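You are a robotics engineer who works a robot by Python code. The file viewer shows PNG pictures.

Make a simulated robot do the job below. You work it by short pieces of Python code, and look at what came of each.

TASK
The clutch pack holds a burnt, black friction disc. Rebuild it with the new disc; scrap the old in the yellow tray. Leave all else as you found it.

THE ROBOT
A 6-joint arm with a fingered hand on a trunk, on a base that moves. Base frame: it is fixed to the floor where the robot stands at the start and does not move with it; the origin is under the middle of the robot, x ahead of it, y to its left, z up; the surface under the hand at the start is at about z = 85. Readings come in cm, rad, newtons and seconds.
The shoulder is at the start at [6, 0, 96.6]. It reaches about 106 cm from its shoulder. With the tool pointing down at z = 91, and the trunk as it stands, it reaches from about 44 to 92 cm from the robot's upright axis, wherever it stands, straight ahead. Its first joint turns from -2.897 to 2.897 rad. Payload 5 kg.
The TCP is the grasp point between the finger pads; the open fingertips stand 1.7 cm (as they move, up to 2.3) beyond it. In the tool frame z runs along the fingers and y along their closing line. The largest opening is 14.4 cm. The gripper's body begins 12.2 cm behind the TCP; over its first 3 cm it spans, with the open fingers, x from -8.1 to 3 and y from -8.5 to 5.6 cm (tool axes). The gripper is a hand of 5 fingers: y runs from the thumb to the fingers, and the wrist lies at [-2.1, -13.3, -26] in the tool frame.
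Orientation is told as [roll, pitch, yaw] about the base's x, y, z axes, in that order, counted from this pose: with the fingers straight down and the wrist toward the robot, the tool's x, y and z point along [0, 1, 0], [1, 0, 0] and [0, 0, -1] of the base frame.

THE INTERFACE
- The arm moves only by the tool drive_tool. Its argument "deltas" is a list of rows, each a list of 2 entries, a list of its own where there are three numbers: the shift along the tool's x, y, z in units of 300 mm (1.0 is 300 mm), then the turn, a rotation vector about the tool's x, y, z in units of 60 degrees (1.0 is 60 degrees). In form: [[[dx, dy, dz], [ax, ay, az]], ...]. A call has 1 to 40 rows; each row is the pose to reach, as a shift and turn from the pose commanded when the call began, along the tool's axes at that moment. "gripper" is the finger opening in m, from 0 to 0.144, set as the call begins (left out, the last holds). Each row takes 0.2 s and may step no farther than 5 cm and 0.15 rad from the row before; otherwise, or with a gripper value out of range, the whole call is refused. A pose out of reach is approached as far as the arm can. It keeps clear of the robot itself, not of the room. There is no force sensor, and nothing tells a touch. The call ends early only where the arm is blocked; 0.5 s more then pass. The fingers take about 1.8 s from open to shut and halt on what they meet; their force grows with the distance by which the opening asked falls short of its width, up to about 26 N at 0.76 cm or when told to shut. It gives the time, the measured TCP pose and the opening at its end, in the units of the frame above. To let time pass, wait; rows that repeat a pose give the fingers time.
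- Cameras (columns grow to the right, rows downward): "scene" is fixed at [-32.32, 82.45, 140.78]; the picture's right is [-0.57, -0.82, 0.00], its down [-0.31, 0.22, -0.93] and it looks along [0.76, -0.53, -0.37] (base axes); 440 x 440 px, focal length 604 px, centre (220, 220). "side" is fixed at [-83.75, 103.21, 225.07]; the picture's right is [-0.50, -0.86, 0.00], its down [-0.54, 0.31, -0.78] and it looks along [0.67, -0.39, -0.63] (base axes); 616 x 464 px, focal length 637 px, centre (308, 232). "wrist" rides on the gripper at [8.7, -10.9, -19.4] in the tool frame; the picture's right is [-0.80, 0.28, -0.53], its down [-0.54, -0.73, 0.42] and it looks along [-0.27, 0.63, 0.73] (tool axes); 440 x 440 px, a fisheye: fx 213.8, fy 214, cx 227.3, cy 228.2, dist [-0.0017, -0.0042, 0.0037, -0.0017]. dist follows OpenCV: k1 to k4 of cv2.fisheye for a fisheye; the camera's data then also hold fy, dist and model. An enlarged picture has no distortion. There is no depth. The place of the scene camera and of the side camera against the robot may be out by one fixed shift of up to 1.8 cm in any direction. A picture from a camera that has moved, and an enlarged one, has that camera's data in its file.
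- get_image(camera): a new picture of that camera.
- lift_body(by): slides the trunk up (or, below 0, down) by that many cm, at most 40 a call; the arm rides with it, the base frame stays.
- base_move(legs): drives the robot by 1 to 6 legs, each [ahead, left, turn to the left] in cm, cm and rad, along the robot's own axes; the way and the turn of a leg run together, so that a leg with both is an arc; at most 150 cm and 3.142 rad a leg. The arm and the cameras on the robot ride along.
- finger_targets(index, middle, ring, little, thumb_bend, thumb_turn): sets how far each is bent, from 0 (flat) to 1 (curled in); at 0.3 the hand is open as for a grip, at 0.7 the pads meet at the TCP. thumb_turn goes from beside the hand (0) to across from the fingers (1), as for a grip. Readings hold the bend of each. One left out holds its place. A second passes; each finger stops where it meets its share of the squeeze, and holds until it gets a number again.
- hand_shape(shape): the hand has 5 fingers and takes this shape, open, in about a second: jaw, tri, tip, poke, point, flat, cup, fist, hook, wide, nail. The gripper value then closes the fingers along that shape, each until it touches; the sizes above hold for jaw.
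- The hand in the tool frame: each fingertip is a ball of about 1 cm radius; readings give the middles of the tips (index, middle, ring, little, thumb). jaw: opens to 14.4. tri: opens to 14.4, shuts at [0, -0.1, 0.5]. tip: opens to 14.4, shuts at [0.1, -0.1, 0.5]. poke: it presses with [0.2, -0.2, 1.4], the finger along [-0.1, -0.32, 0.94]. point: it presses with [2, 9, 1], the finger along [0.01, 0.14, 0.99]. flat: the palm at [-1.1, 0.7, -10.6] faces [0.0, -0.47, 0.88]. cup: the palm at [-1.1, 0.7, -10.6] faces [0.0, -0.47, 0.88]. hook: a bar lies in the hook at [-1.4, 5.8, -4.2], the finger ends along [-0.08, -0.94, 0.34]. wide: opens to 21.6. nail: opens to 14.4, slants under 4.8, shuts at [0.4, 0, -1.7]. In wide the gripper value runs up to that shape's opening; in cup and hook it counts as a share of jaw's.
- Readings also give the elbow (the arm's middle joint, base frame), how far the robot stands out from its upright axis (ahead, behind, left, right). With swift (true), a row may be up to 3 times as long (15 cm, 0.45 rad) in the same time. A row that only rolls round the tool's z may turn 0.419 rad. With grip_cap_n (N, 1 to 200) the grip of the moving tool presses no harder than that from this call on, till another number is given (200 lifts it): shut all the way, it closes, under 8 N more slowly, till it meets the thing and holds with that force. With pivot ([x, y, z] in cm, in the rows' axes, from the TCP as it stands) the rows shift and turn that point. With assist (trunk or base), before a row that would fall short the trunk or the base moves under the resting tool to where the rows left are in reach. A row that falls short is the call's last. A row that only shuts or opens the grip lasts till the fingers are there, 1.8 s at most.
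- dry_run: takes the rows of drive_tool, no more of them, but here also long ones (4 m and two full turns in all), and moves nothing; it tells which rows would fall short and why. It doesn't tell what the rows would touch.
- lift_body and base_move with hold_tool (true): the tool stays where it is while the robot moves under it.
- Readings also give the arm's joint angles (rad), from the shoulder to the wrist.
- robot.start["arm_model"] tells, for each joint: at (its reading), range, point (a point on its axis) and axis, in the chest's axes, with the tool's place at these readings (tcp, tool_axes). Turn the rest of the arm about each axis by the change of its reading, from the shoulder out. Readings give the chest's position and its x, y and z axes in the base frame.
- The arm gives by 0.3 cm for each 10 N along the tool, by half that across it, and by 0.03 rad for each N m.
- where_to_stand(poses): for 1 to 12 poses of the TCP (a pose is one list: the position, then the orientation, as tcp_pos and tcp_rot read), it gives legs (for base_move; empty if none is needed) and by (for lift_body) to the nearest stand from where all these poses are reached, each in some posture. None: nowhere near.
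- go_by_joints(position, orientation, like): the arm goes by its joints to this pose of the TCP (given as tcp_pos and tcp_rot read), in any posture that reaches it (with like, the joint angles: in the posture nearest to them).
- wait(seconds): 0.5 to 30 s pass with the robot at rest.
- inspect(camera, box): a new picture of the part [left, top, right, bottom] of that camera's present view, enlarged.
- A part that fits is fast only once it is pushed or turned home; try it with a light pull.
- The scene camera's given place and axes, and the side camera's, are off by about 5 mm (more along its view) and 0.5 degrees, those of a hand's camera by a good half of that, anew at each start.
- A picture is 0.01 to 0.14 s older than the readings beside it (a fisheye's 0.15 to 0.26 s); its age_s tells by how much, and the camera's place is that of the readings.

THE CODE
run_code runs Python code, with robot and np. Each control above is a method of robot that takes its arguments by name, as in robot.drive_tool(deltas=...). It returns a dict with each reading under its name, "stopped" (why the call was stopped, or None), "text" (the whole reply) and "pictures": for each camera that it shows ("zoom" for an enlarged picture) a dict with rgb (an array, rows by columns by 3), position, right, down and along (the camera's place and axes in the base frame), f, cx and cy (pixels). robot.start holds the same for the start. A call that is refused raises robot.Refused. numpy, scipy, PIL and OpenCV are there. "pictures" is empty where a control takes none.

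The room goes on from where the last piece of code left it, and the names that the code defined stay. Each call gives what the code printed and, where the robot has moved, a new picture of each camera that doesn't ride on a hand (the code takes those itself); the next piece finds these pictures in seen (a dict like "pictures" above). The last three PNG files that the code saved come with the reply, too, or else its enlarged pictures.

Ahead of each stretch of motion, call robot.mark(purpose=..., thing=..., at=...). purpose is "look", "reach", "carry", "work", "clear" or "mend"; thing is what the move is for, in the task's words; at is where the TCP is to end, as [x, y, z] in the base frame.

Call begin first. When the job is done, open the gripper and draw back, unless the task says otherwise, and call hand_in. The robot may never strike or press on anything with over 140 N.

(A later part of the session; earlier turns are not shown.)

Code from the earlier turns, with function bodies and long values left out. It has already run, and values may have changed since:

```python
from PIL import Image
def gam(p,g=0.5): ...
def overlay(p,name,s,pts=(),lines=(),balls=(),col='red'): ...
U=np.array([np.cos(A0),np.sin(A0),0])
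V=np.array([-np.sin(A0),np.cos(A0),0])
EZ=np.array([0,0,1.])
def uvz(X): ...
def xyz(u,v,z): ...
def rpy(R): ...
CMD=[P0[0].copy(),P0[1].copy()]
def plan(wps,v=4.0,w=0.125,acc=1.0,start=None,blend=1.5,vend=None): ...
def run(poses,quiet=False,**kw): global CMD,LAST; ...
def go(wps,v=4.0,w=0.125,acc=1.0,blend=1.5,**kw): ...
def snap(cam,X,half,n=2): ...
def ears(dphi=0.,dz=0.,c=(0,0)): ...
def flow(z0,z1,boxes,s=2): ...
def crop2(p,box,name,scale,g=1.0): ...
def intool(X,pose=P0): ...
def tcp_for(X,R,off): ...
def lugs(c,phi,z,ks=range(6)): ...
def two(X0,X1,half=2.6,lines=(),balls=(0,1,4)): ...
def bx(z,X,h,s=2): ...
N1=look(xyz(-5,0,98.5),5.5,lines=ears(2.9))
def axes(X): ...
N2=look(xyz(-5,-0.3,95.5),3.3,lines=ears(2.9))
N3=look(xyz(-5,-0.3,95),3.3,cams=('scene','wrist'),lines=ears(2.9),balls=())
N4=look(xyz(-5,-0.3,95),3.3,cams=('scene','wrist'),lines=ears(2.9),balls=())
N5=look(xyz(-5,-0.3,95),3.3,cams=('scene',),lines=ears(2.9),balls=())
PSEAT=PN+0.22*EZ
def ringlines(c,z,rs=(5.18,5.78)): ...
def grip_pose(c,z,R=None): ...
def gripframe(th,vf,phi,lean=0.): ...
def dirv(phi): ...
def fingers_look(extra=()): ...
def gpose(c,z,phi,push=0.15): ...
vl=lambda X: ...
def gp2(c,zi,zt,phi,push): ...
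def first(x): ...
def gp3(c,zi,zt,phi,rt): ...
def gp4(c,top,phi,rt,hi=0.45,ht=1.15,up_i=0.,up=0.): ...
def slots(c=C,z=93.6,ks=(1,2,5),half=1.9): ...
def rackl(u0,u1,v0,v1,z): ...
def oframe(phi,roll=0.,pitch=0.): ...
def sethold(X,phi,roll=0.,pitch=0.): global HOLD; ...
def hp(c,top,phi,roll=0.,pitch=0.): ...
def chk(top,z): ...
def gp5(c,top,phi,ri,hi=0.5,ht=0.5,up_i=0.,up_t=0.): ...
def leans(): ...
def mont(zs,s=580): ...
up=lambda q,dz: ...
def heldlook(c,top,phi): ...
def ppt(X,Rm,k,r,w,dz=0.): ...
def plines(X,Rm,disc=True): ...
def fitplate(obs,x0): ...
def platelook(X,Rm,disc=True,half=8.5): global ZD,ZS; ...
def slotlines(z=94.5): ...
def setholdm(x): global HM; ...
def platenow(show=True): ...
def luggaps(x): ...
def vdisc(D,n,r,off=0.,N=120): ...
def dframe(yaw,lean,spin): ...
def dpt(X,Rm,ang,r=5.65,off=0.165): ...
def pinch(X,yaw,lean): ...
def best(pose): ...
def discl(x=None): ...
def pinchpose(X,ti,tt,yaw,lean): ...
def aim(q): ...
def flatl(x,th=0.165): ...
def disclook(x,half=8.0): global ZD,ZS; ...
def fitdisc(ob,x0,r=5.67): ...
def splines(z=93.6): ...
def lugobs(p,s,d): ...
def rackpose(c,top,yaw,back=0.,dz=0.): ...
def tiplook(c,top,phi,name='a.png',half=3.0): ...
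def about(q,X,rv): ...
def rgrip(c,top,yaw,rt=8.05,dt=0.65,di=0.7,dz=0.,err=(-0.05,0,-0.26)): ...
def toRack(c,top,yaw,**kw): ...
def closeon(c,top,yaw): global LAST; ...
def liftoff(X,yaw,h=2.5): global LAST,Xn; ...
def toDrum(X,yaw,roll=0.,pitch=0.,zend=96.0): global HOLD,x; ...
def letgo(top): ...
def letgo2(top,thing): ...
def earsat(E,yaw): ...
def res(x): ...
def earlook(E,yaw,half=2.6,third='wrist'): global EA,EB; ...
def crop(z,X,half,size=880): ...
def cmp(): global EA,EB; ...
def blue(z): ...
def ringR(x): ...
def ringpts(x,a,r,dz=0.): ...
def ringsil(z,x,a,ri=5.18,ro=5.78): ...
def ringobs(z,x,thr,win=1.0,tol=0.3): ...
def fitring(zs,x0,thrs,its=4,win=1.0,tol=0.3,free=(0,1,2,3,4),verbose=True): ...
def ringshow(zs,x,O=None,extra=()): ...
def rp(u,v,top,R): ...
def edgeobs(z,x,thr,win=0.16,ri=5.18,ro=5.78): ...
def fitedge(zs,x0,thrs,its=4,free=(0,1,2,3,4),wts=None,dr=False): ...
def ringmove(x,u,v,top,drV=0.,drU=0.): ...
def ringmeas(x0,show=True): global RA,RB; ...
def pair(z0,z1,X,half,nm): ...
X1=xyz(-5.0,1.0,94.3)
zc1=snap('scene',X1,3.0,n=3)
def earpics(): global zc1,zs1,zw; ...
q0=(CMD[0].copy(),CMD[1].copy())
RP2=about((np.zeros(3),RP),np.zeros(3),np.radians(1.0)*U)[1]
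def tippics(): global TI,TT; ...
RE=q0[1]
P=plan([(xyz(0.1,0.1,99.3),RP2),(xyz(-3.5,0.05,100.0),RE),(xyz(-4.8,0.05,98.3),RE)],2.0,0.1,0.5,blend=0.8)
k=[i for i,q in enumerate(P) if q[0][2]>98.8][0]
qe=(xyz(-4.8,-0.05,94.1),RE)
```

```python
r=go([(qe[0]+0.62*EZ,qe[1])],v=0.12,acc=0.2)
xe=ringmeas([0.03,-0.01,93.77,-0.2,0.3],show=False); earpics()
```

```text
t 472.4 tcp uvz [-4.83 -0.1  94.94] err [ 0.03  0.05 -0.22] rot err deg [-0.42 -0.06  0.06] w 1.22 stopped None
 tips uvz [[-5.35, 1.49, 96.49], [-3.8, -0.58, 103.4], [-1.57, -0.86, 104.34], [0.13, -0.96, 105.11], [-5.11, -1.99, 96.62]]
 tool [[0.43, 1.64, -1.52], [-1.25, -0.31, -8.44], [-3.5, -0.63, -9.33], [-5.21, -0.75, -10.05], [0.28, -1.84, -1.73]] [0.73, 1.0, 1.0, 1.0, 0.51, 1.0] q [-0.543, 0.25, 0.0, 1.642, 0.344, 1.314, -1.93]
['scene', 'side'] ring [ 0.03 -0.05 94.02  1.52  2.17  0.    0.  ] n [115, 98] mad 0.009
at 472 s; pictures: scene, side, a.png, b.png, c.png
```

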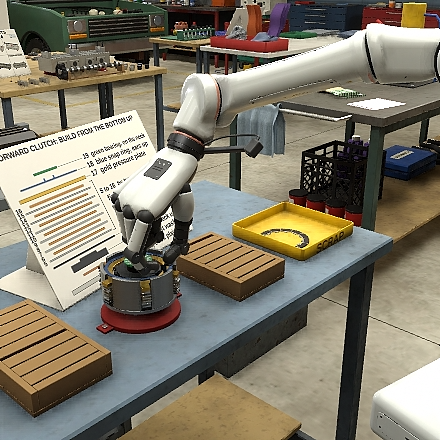

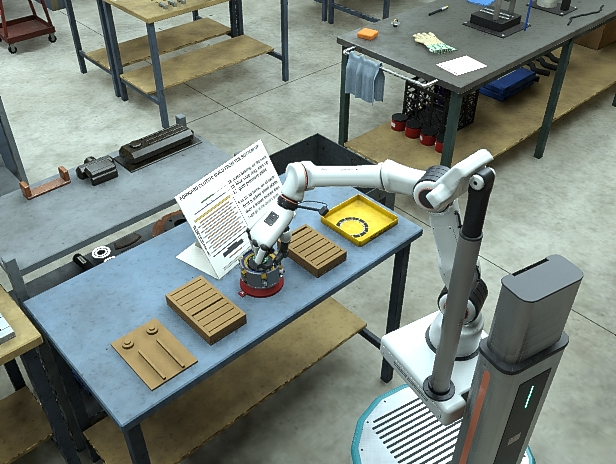

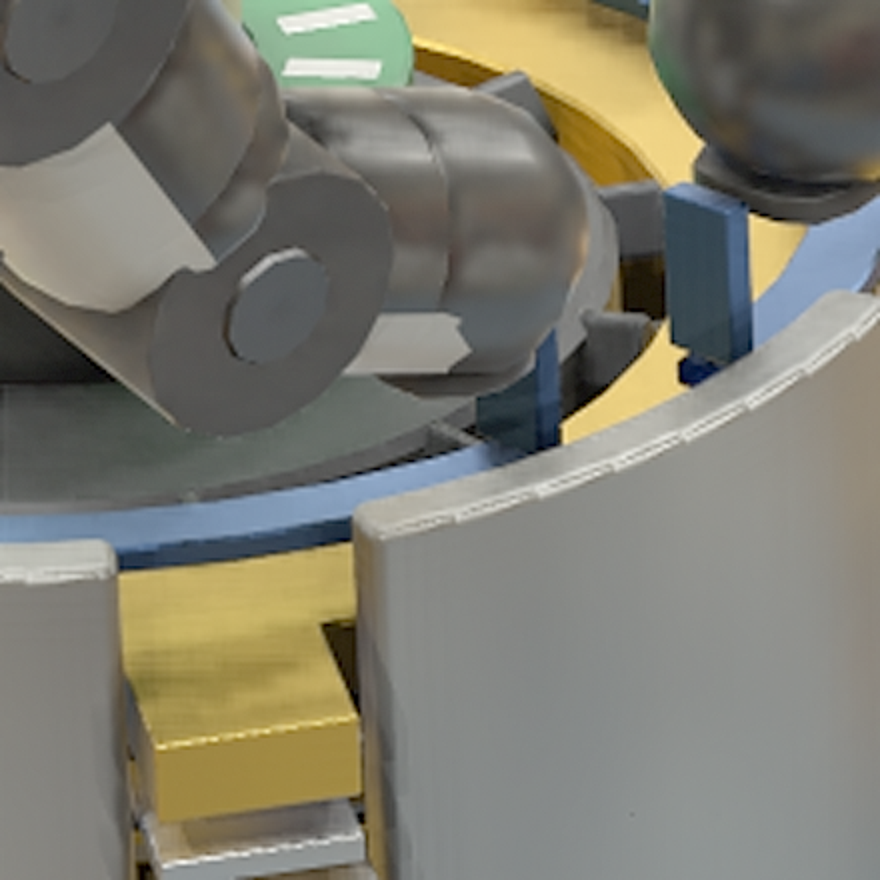

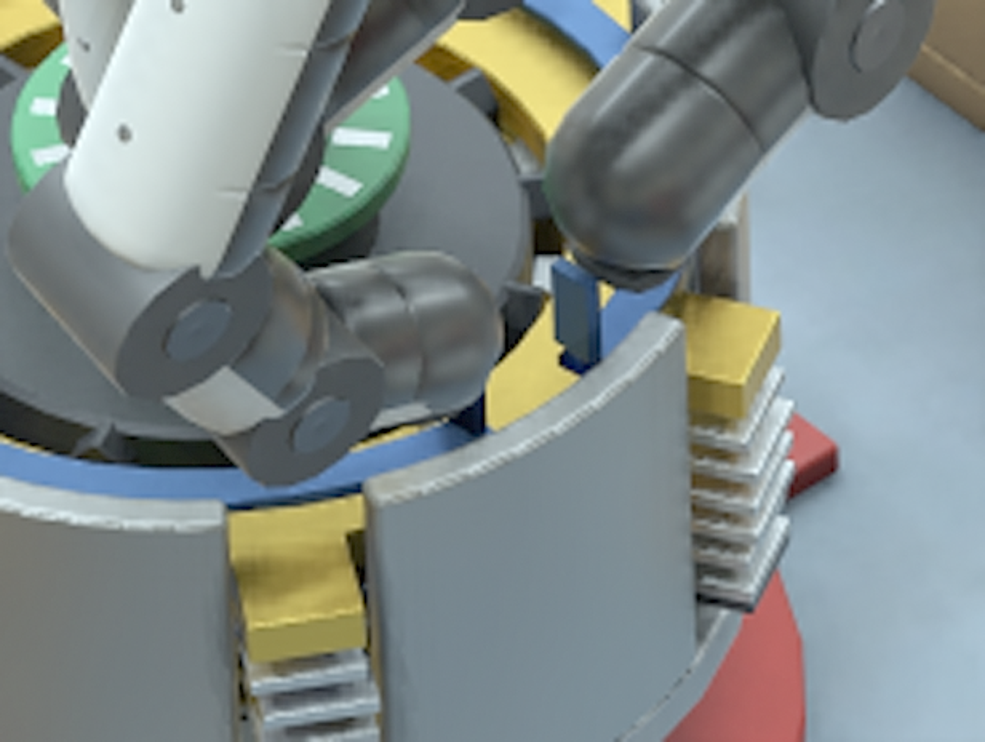

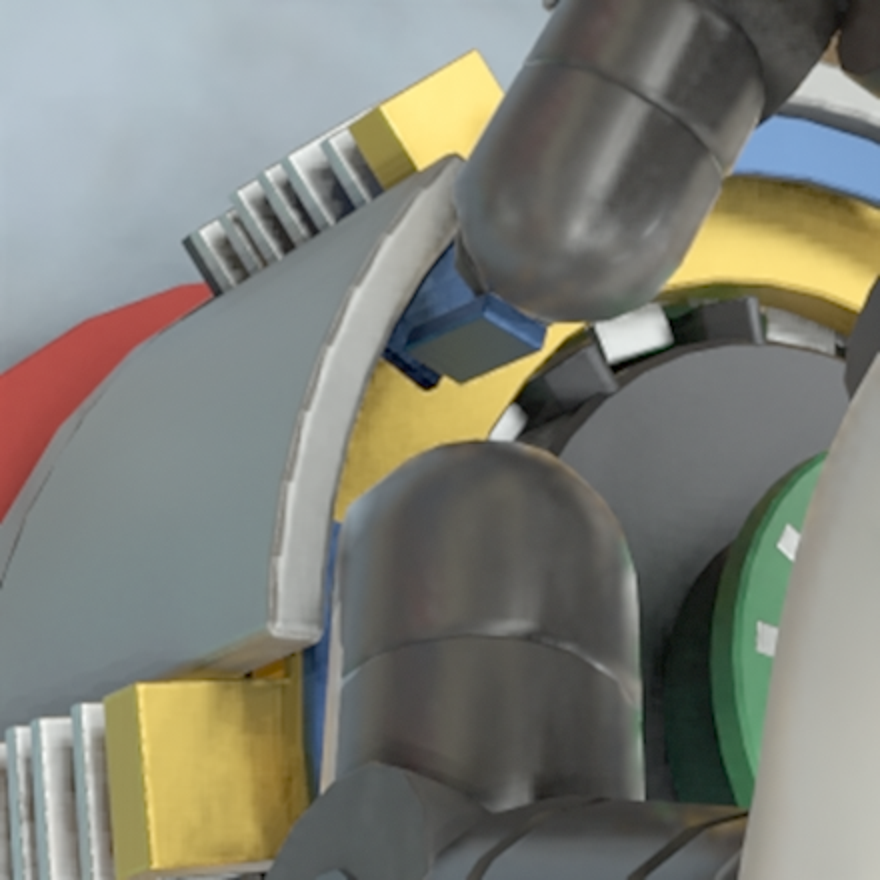

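```python
Xe=xyz(-5.2,-0.3,94.9)
Mo=Image.new('RGB',(1800,1200))
zsN=[N1[0],N2[0],N3[0],N4[0],N5[0],zc1]
for j,z in enumerate(zsN): Mo.paste(crop(z,Xe,2.2,600),(600*(j%3),600*(j//3)))
Mo.save('a.png')
for nm in ('N1','N2','N3','N4','R1'):
    for z in globals()[nm]:
        if z.get('pose') is not None: print(nm,uvz(z['pose'][0]))
print(uvz(PSEAT))
```

```text
N1 [-4.92 -0.31 98.48]
N2 [-4.7  -0.29 94.81]
N3 [-4.85 -0.23 94.3 ]
N4 [-4.81 -0.2  94.34]
R1 [-4.84 -0.15 99.38]
[-4.91 -0.16 94.25]
at 472 s; pictures: a.png
```

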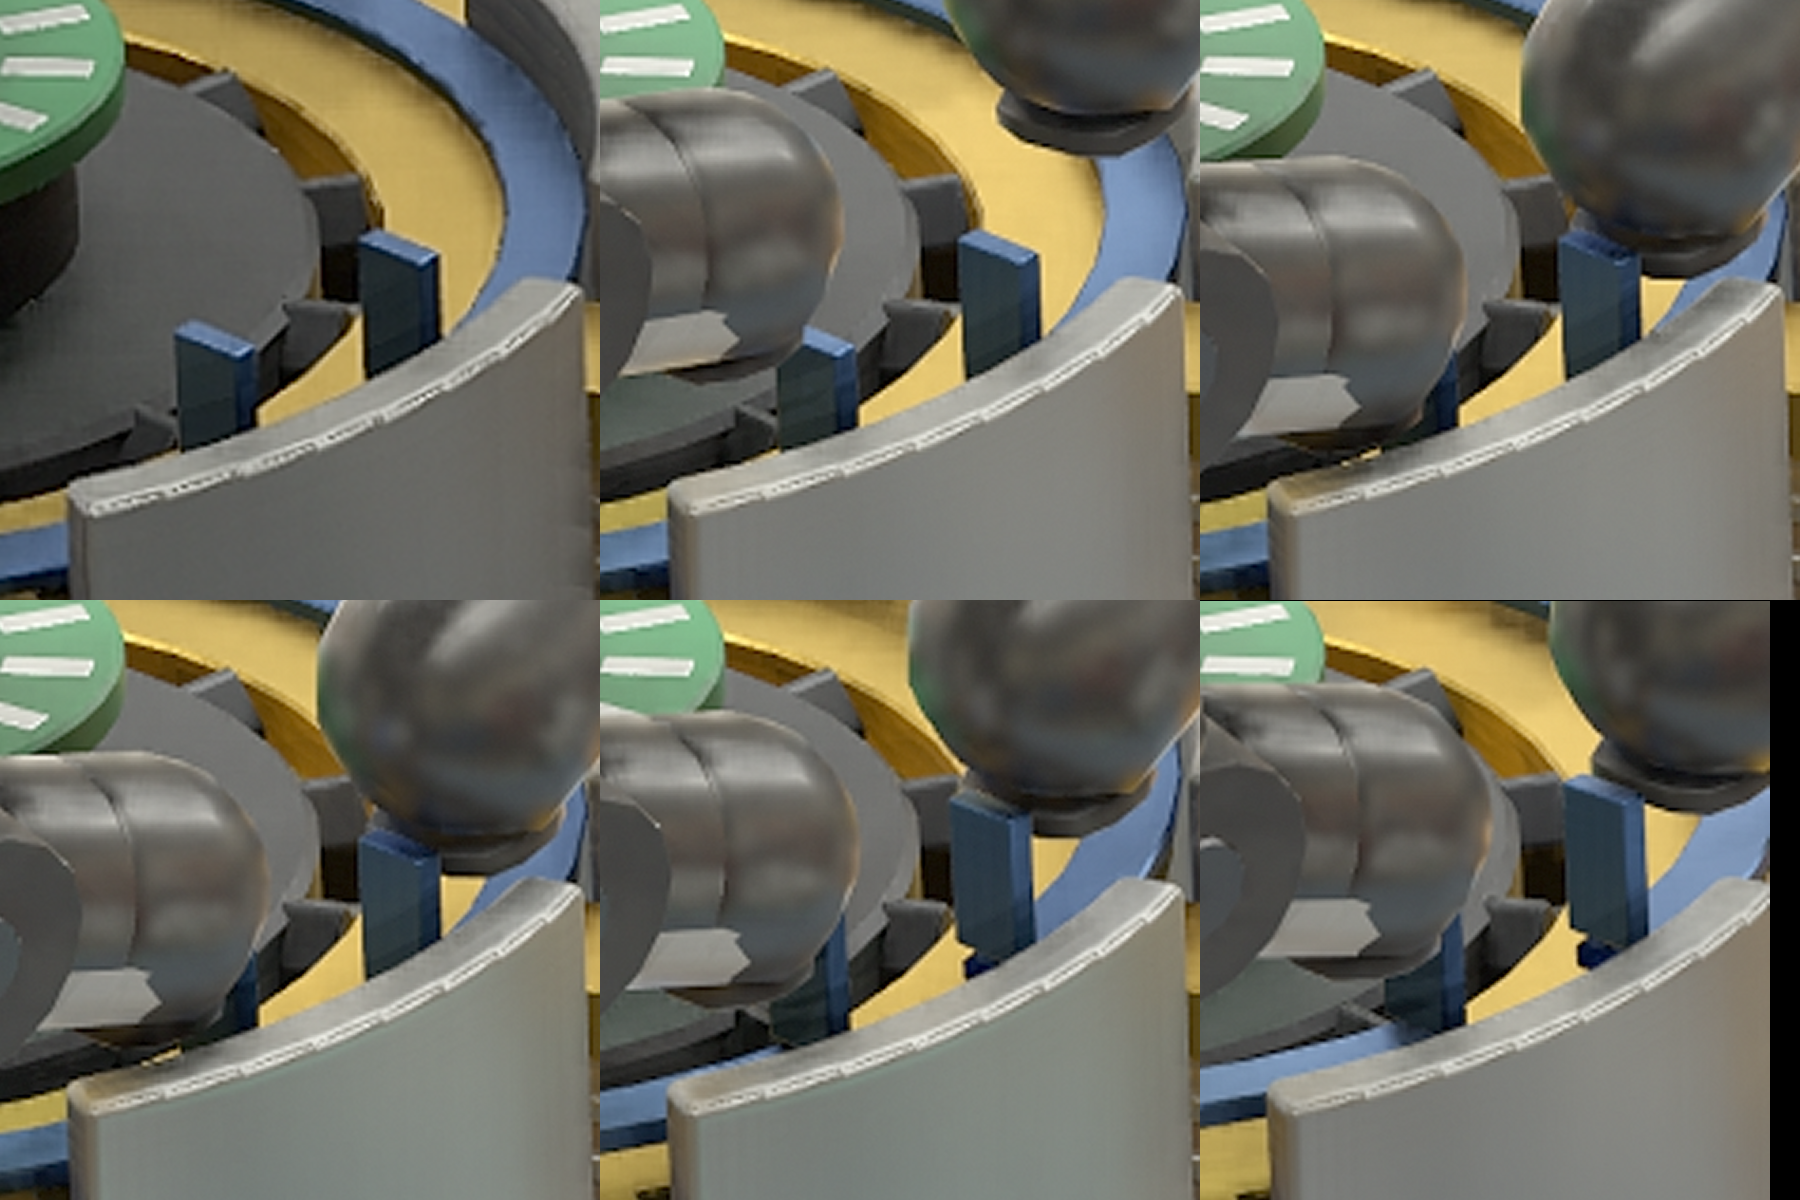

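```python
robot.mark(purpose='mend',thing='snap ring: lift clear of the groove and set it back',at=xyz(-4.8,-0.05,94.3).tolist())
r=go([(CMD[0]+0.65*EZ+0.03*U,CMD[1])],v=0.25,acc=0.2,gripper=0.0,grip_cap_n=12)
xe=ringmeas([0.03,-0.03,94.3,1.5,3.5]); zc1=snap('scene',X1,3.0,n=3); overlay(gam(zc1,0.6),'c.png',2)
```

```text
t 473.6 tcp uvz [-4.75 -0.14 95.54] err [-0.02  0.09 -0.17] rot err deg [-0.36 -0.12  0.23] w 1.18 stopped None
 tips uvz [[-5.15, 1.44, 97.12], [-3.71, -0.62, 104.0], [-1.48, -0.9, 104.94], [0.22, -1.0, 105.7], [-5.04, -2.1, 97.18]]
 tool [[0.32, 1.62, -1.55], [-1.25, -0.31, -8.44], [-3.5, -0.63, -9.33], [-5.21, -0.75, -10.05], [0.29, -1.92, -1.69]] [0.73, 1.0, 1.0, 1.0, 0.51, 1.0] q [-0.543, 0.248, 0.0, 1.628, 0.333, 1.33, -1.923]
['scene', 'side'] ring [ 0.05 -0.08 94.33  2.93  5.91  0.    0.  ] n [89, 105] mad 0.008
at 474 s; pictures: scene, side, a.png, b.png, c.png
```

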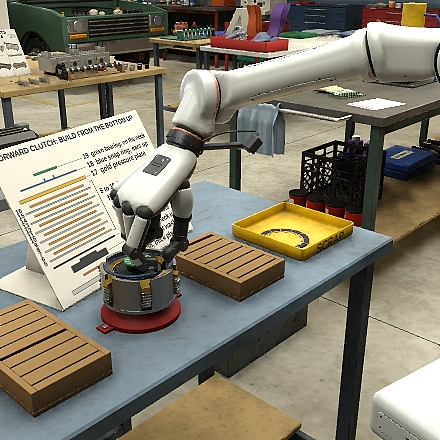

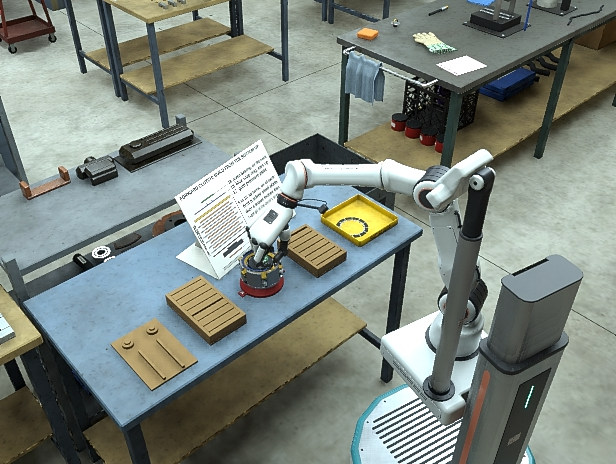

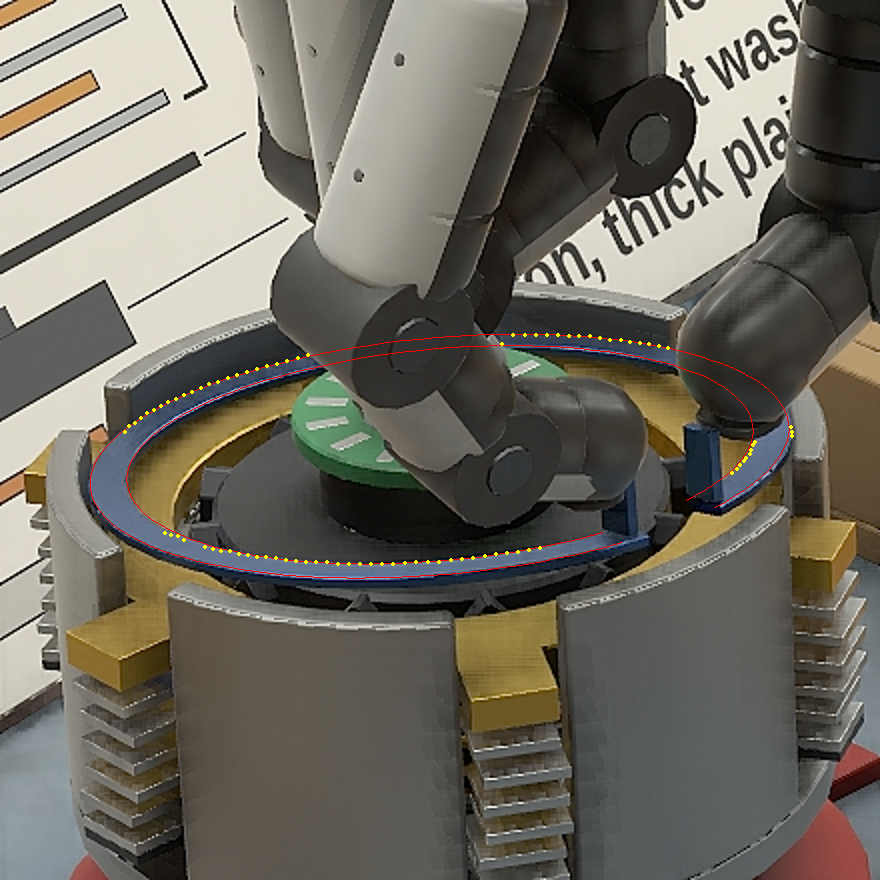

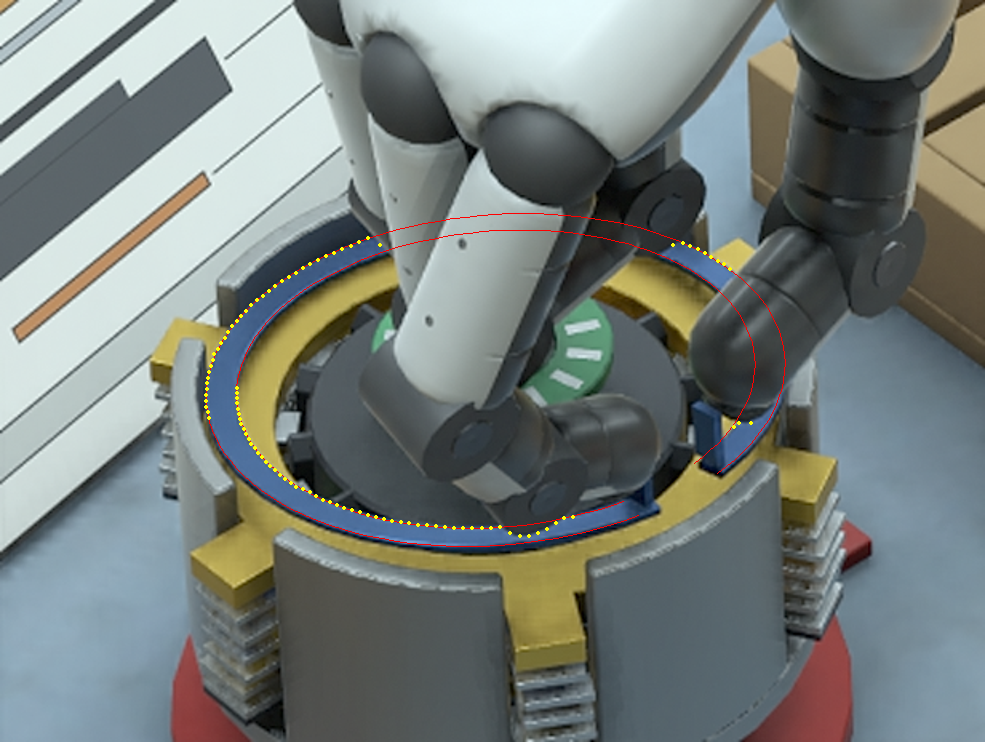

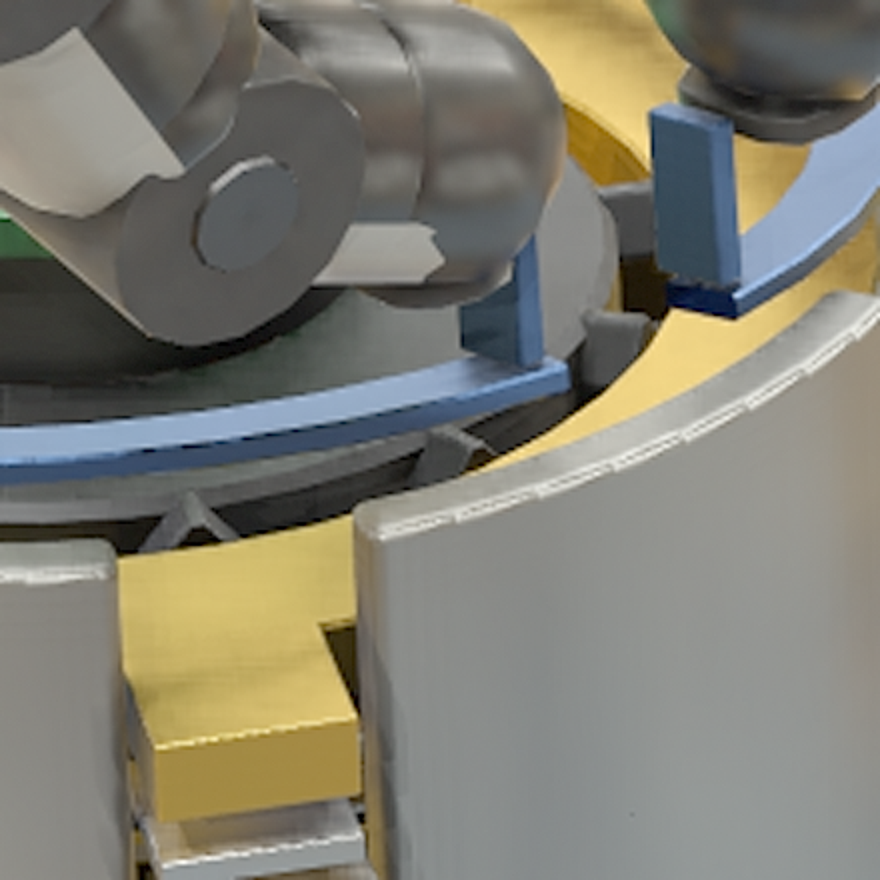

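```python
r=go([(CMD[0]-1.05*EZ+0.04*V,CMD[1])],v=0.3,acc=0.2)
xe=ringmeas([0.03,-0.03,93.85,0.3,0.0]); zc1=snap('scene',X1,3.0,n=3); overlay(gam(zc1,0.6),'c.png',2)
```

```text
t 474.7 tcp uvz [-4.94 -0.14 94.52] err [ 0.17  0.13 -0.2 ] rot err deg [-0.25 -0.12  0.18] w 1.22 stopped None
 tips uvz [[-5.34, 1.44, 96.09], [-3.89, -0.6, 102.98], [-1.66, -0.88, 103.92], [0.03, -0.97, 104.68], [-5.25, -2.13, 96.26]]
 tool [[0.32, 1.62, -1.55], [-1.25, -0.31, -8.44], [-3.5, -0.63, -9.33], [-5.21, -0.75, -10.05], [0.32, -1.95, -1.79]] [0.73, 1.0, 1.0, 1.0, 0.51, 1.0] q [-0.545, 0.253, 0.0, 1.644, 0.346, 1.307, -1.93]
['scene', 'side'] ring [ 0.14 -0.03 94.    1.68 -1.08  0.    0.  ] n [100, 96] mad 0.009
at 475 s; pictures: scene, side, a.png, b.png, c.png
```

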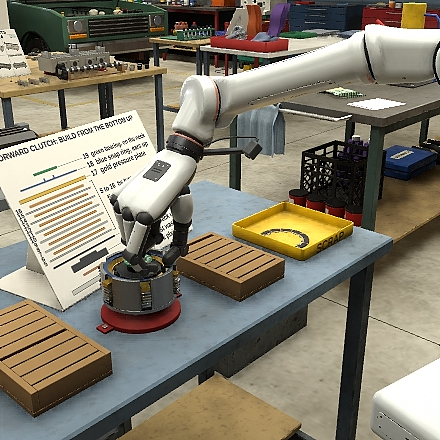

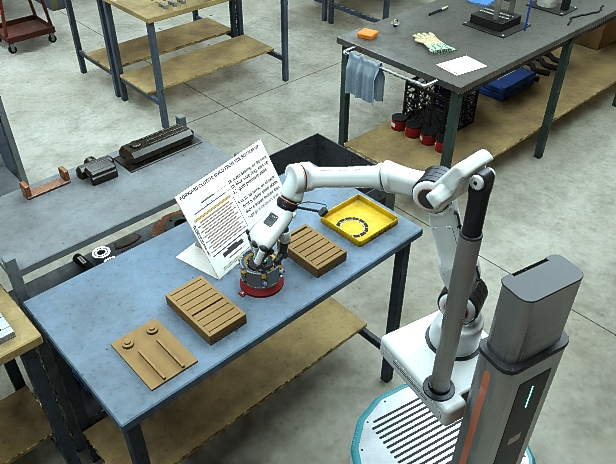

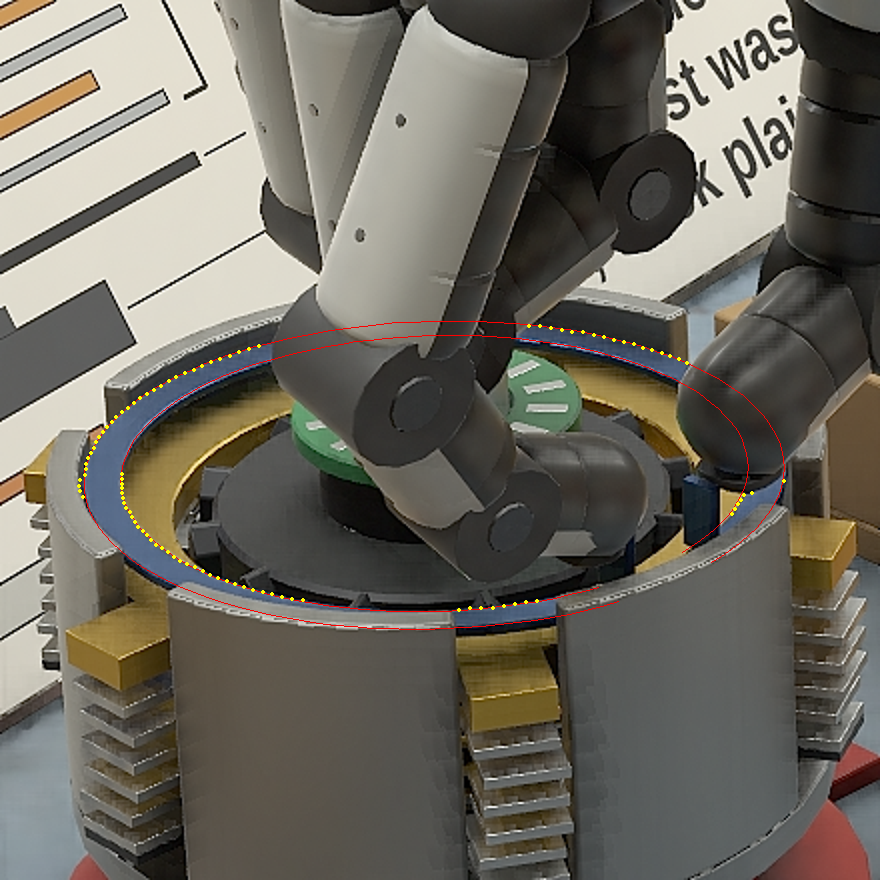

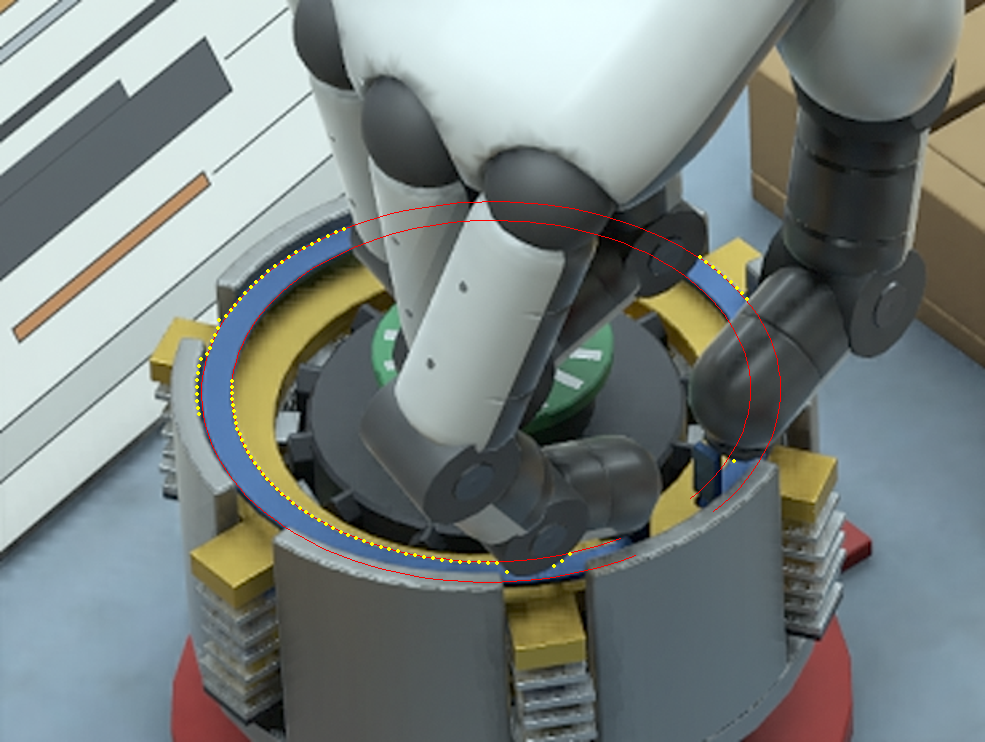

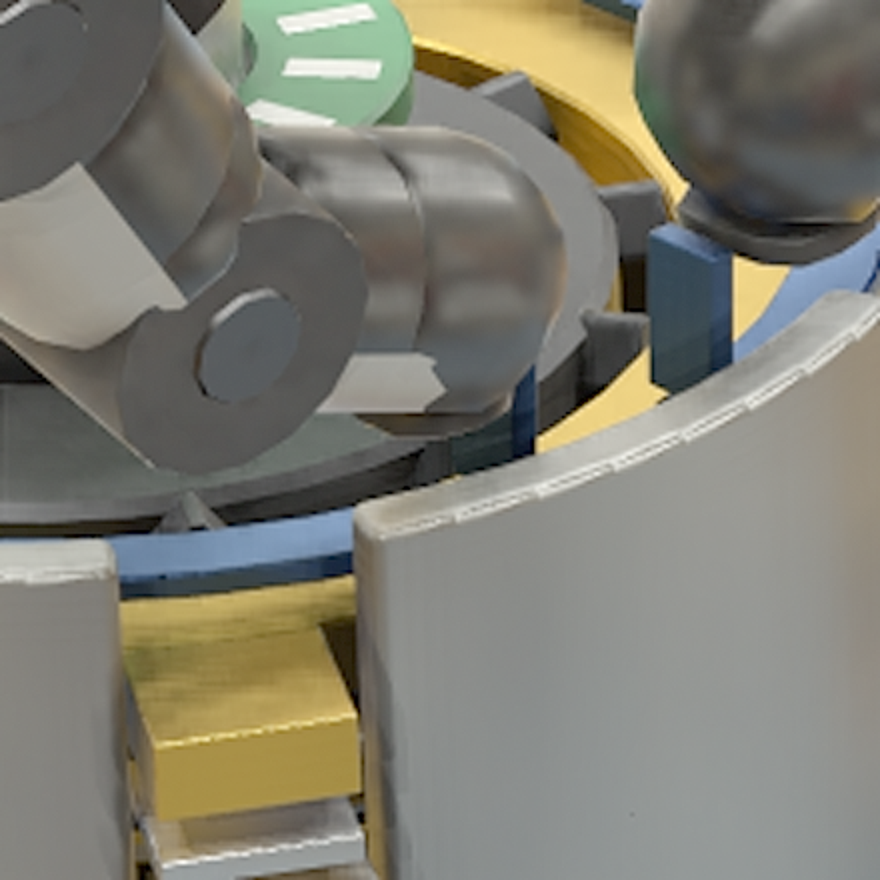

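```python
robot.mark(purpose='reach',thing='snap ring: both sides, to press it home',at=xyz(0.1,0.15,95.9).tolist())
q1=(CMD[0].copy(),CMD[1].copy())
r=run([(q1[0]-0.03*U,q1[1]),(q1[0]-0.05*U+0.05*EZ,q1[1])],gripper=0.022,grip_cap_n=200,quiet=True)
P=plan([(q1[0]+3.8*EZ,q1[1]),(xyz(-3.0,0.1,100.8),RP2),(xyz(0.12,0.13,100.4),RP2),(xyz(0.12,0.13,98.5),RP2)],2.0,0.1,0.6,blend=0.8)
k=[i for i,q in enumerate(P) if q[0][2]>98.5][0]; print(k,len(P))
run(P[:k+1],quiet=True); r=run(P[k+1:],gripper=0.0812)
xe=ringmeas([0.03,-0.01,93.95,-0.3,-0.1])
```

```text
3 9
t 479.2 tcp uvz [ 0.04 -0.05 98.57] err [ 0.08  0.18 -0.07] rot err deg [ 0.08 -0.    0.08] w 8.04 stopped None
 tips uvz [[0.06, 4.95, 98.08], [1.22, -0.66, 105.32], [3.48, -1.15, 106.43], [5.27, -1.28, 107.34], [0.02, -5.24, 98.12]]
 tool [[-0.02, 4.99, 0.57], [-1.18, -0.5, -6.76], [-3.44, -0.98, -7.88], [-5.23, -1.09, -8.79], [0.02, -5.2, 0.37]] [0.47, 0.93, 0.95, 0.96, 0.48, 1.0] q [-0.517, 0.379, 0.0, 1.372, 0.243, 1.48, -1.88]
['scene', 'side'] ring [ 0.06 -0.04 93.88 -0.2  -0.09  0.    0.  ] n [118, 144] mad 0.012
at 479 s; pictures: scene, side, a.png, b.png
```

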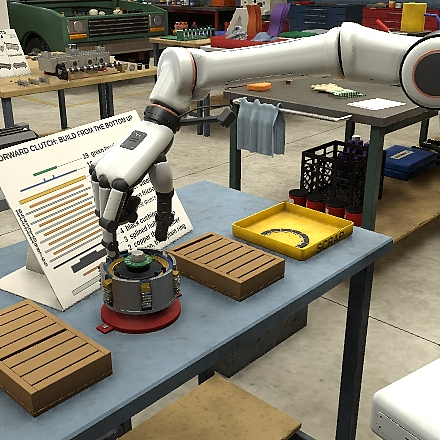

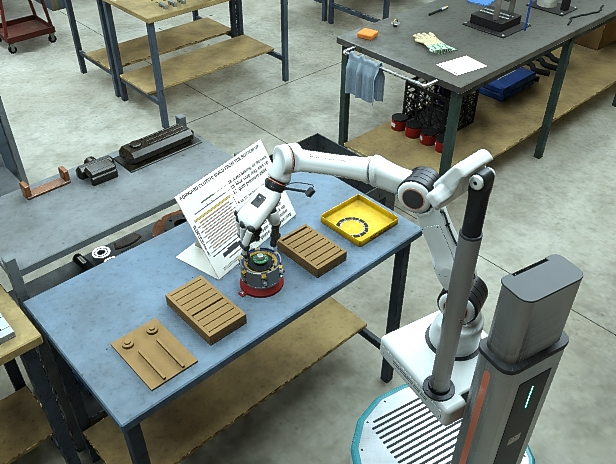

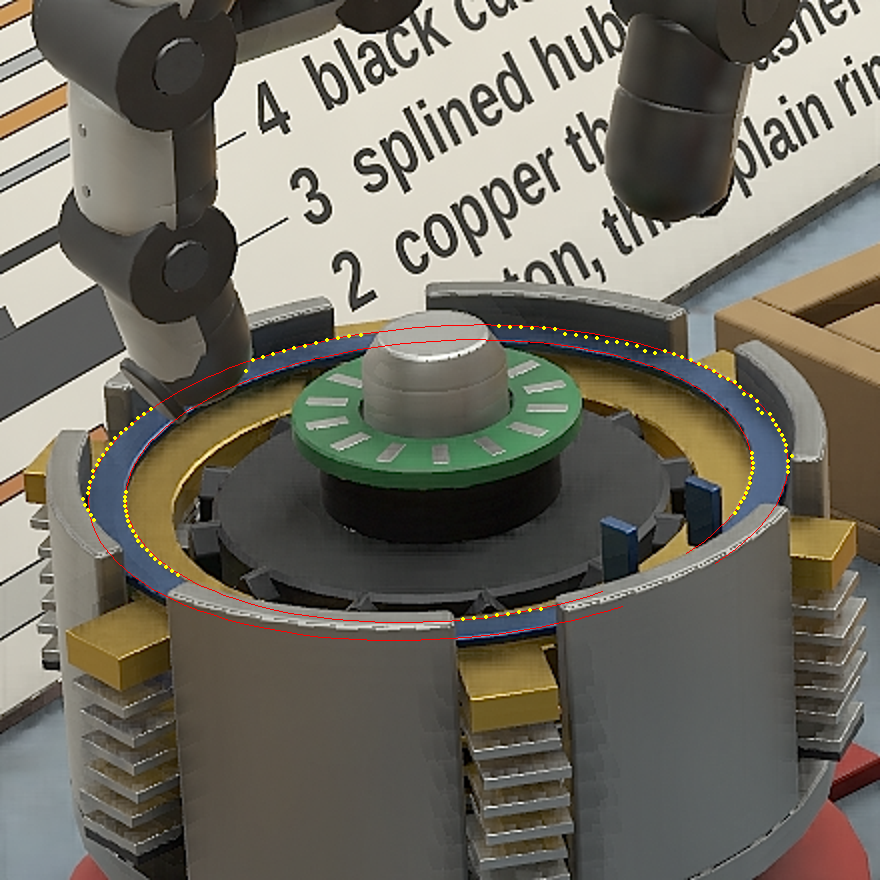

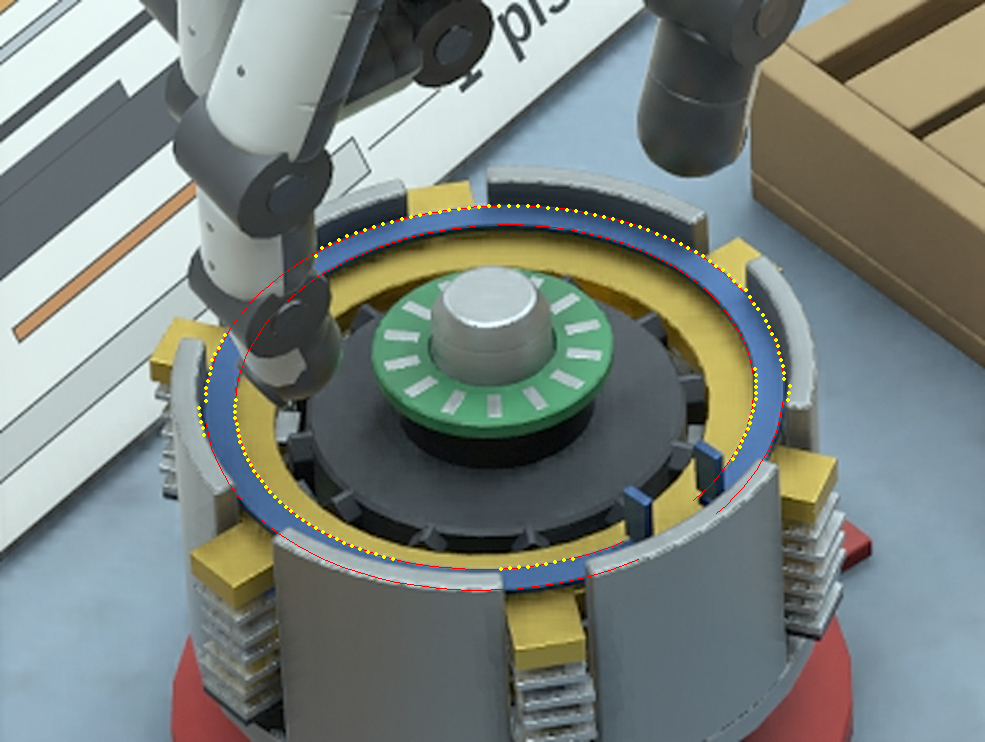

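```python
robot.mark(purpose='work',thing='snap ring: press home on both sides',at=xyz(0.12,0.1,95.55).tolist())
r=go([(xyz(0.12,0.16,95.8),RP2,1.2),(xyz(0.12,0.16,94.65),RP2,0.22)],v=1.2,acc=0.35,blend=0)
xe=ringmeas([0.03,-0.01,93.78,-0.1,-0.1]); 
```

```text
t 481.8 tcp uvz [ 0.04  0.09 95.45] err [ 0.08  0.07 -0.8 ] rot err deg [0.43 0.17 0.26] w 8.05 stopped None
 tips uvz [[0.04, 5.05, 95.01], [1.2, -0.48, 102.21], [3.46, -0.97, 103.33], [5.25, -1.1, 104.24], [0.01, -5.1, 95.03]]
 tool [[0.02, 4.95, 0.49], [-1.18, -0.5, -6.76], [-3.44, -0.98, -7.88], [-5.23, -1.09, -8.79], [0.02, -5.2, 0.37]] [0.47, 0.93, 0.95, 0.96, 0.48, 1.0] q [-0.524, 0.391, 0.0, 1.429, 0.276, 1.403, -1.887]
['scene', 'side'] ring [ 0.02 -0.03 93.76  0.09 -0.25  0.    0.  ] n [94, 90] mad 0.012
at 482 s; pictures: scene, side, a.png, b.png
```

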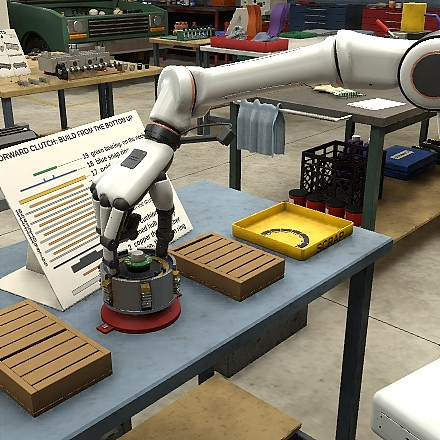

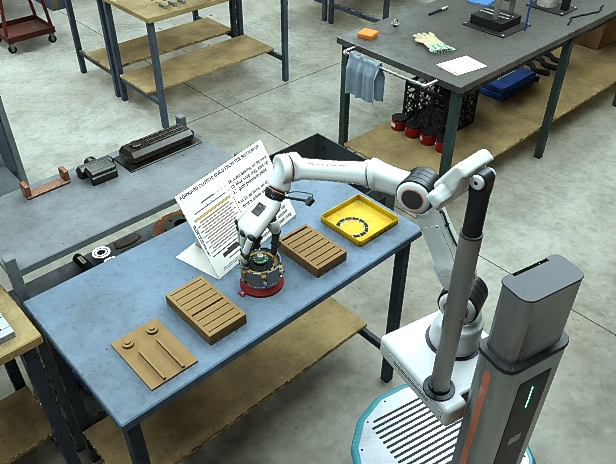

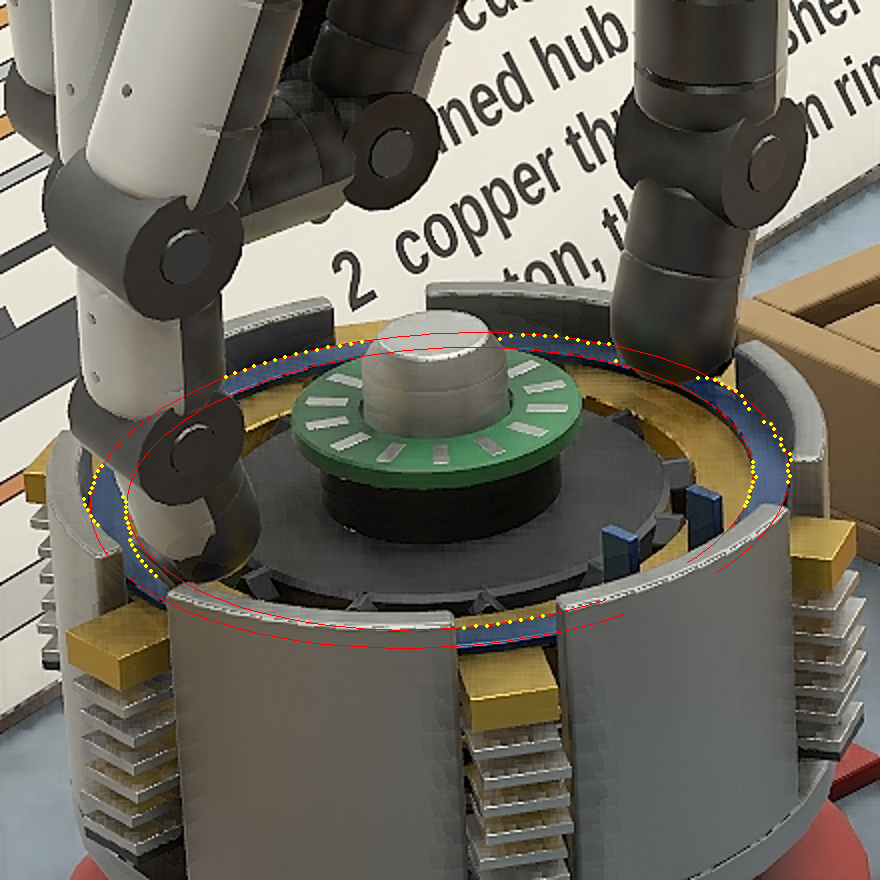

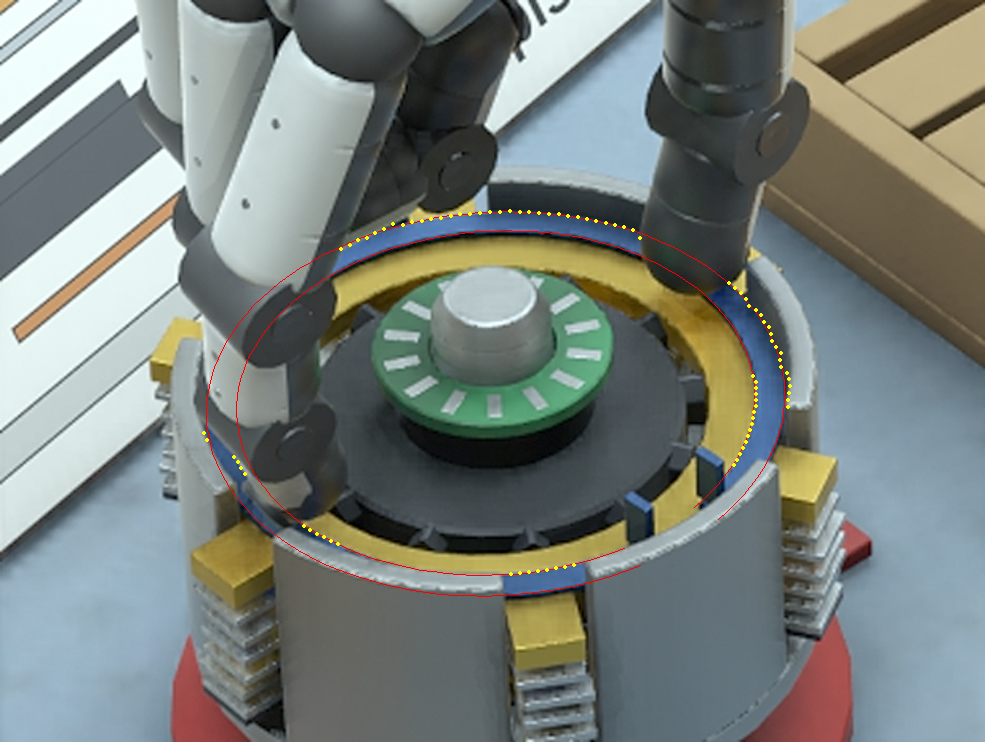

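```python
robot.mark(purpose='reach',thing='snap ring ears, for a light pull',at=xyz(-4.8,-0.1,94.25).tolist())
P=plan([(xyz(0.1,0.1,99.3),RP2),(xyz(-3.5,0.0,100.0),RE),(xyz(-4.75,-0.03,98.0),RE)],2.0,0.1,0.5,blend=0.8)
k=[i for i,q in enumerate(P) if q[0][2]>98.8][0]
run(P[:k+1],quiet=True); r=run(P[k+1:],gripper=0.024)
xe=ringmeas([0.03,-0.01,93.76,-0.1,-0.1],show=False)
earlook(xyz(-5.19,-0.34,94.92),2.9)
```

```text
t 484.5 tcp uvz [-4.81  0.04 98.12] err [ 0.06 -0.07 -0.12] rot err deg [-0.19  0.06  0.24] w 3.07 stopped None
 tips uvz [[-5.39, 2.28, 99.79], [-3.81, -0.57, 104.9], [-1.58, -1.02, 106.08], [0.19, -1.11, 107.03], [-5.07, -2.64, 99.89]]
 tool [[0.47, 2.28, -1.64], [-1.18, -0.5, -6.76], [-3.44, -0.98, -7.88], [-5.23, -1.09, -8.79], [0.27, -2.64, -1.83]] [0.72, 0.93, 0.95, 0.96, 0.5, 1.0] q [-0.545, 0.234, 0.0, 1.581, 0.295, 1.384, -1.901]
['scene', 'side'] ring [ 0.03 -0.02 93.76 -0.23 -0.11  0.    0.  ] n [117, 123] mad 0.011
at 485 s; pictures: scene, side, a.png, b.png, c.png
```

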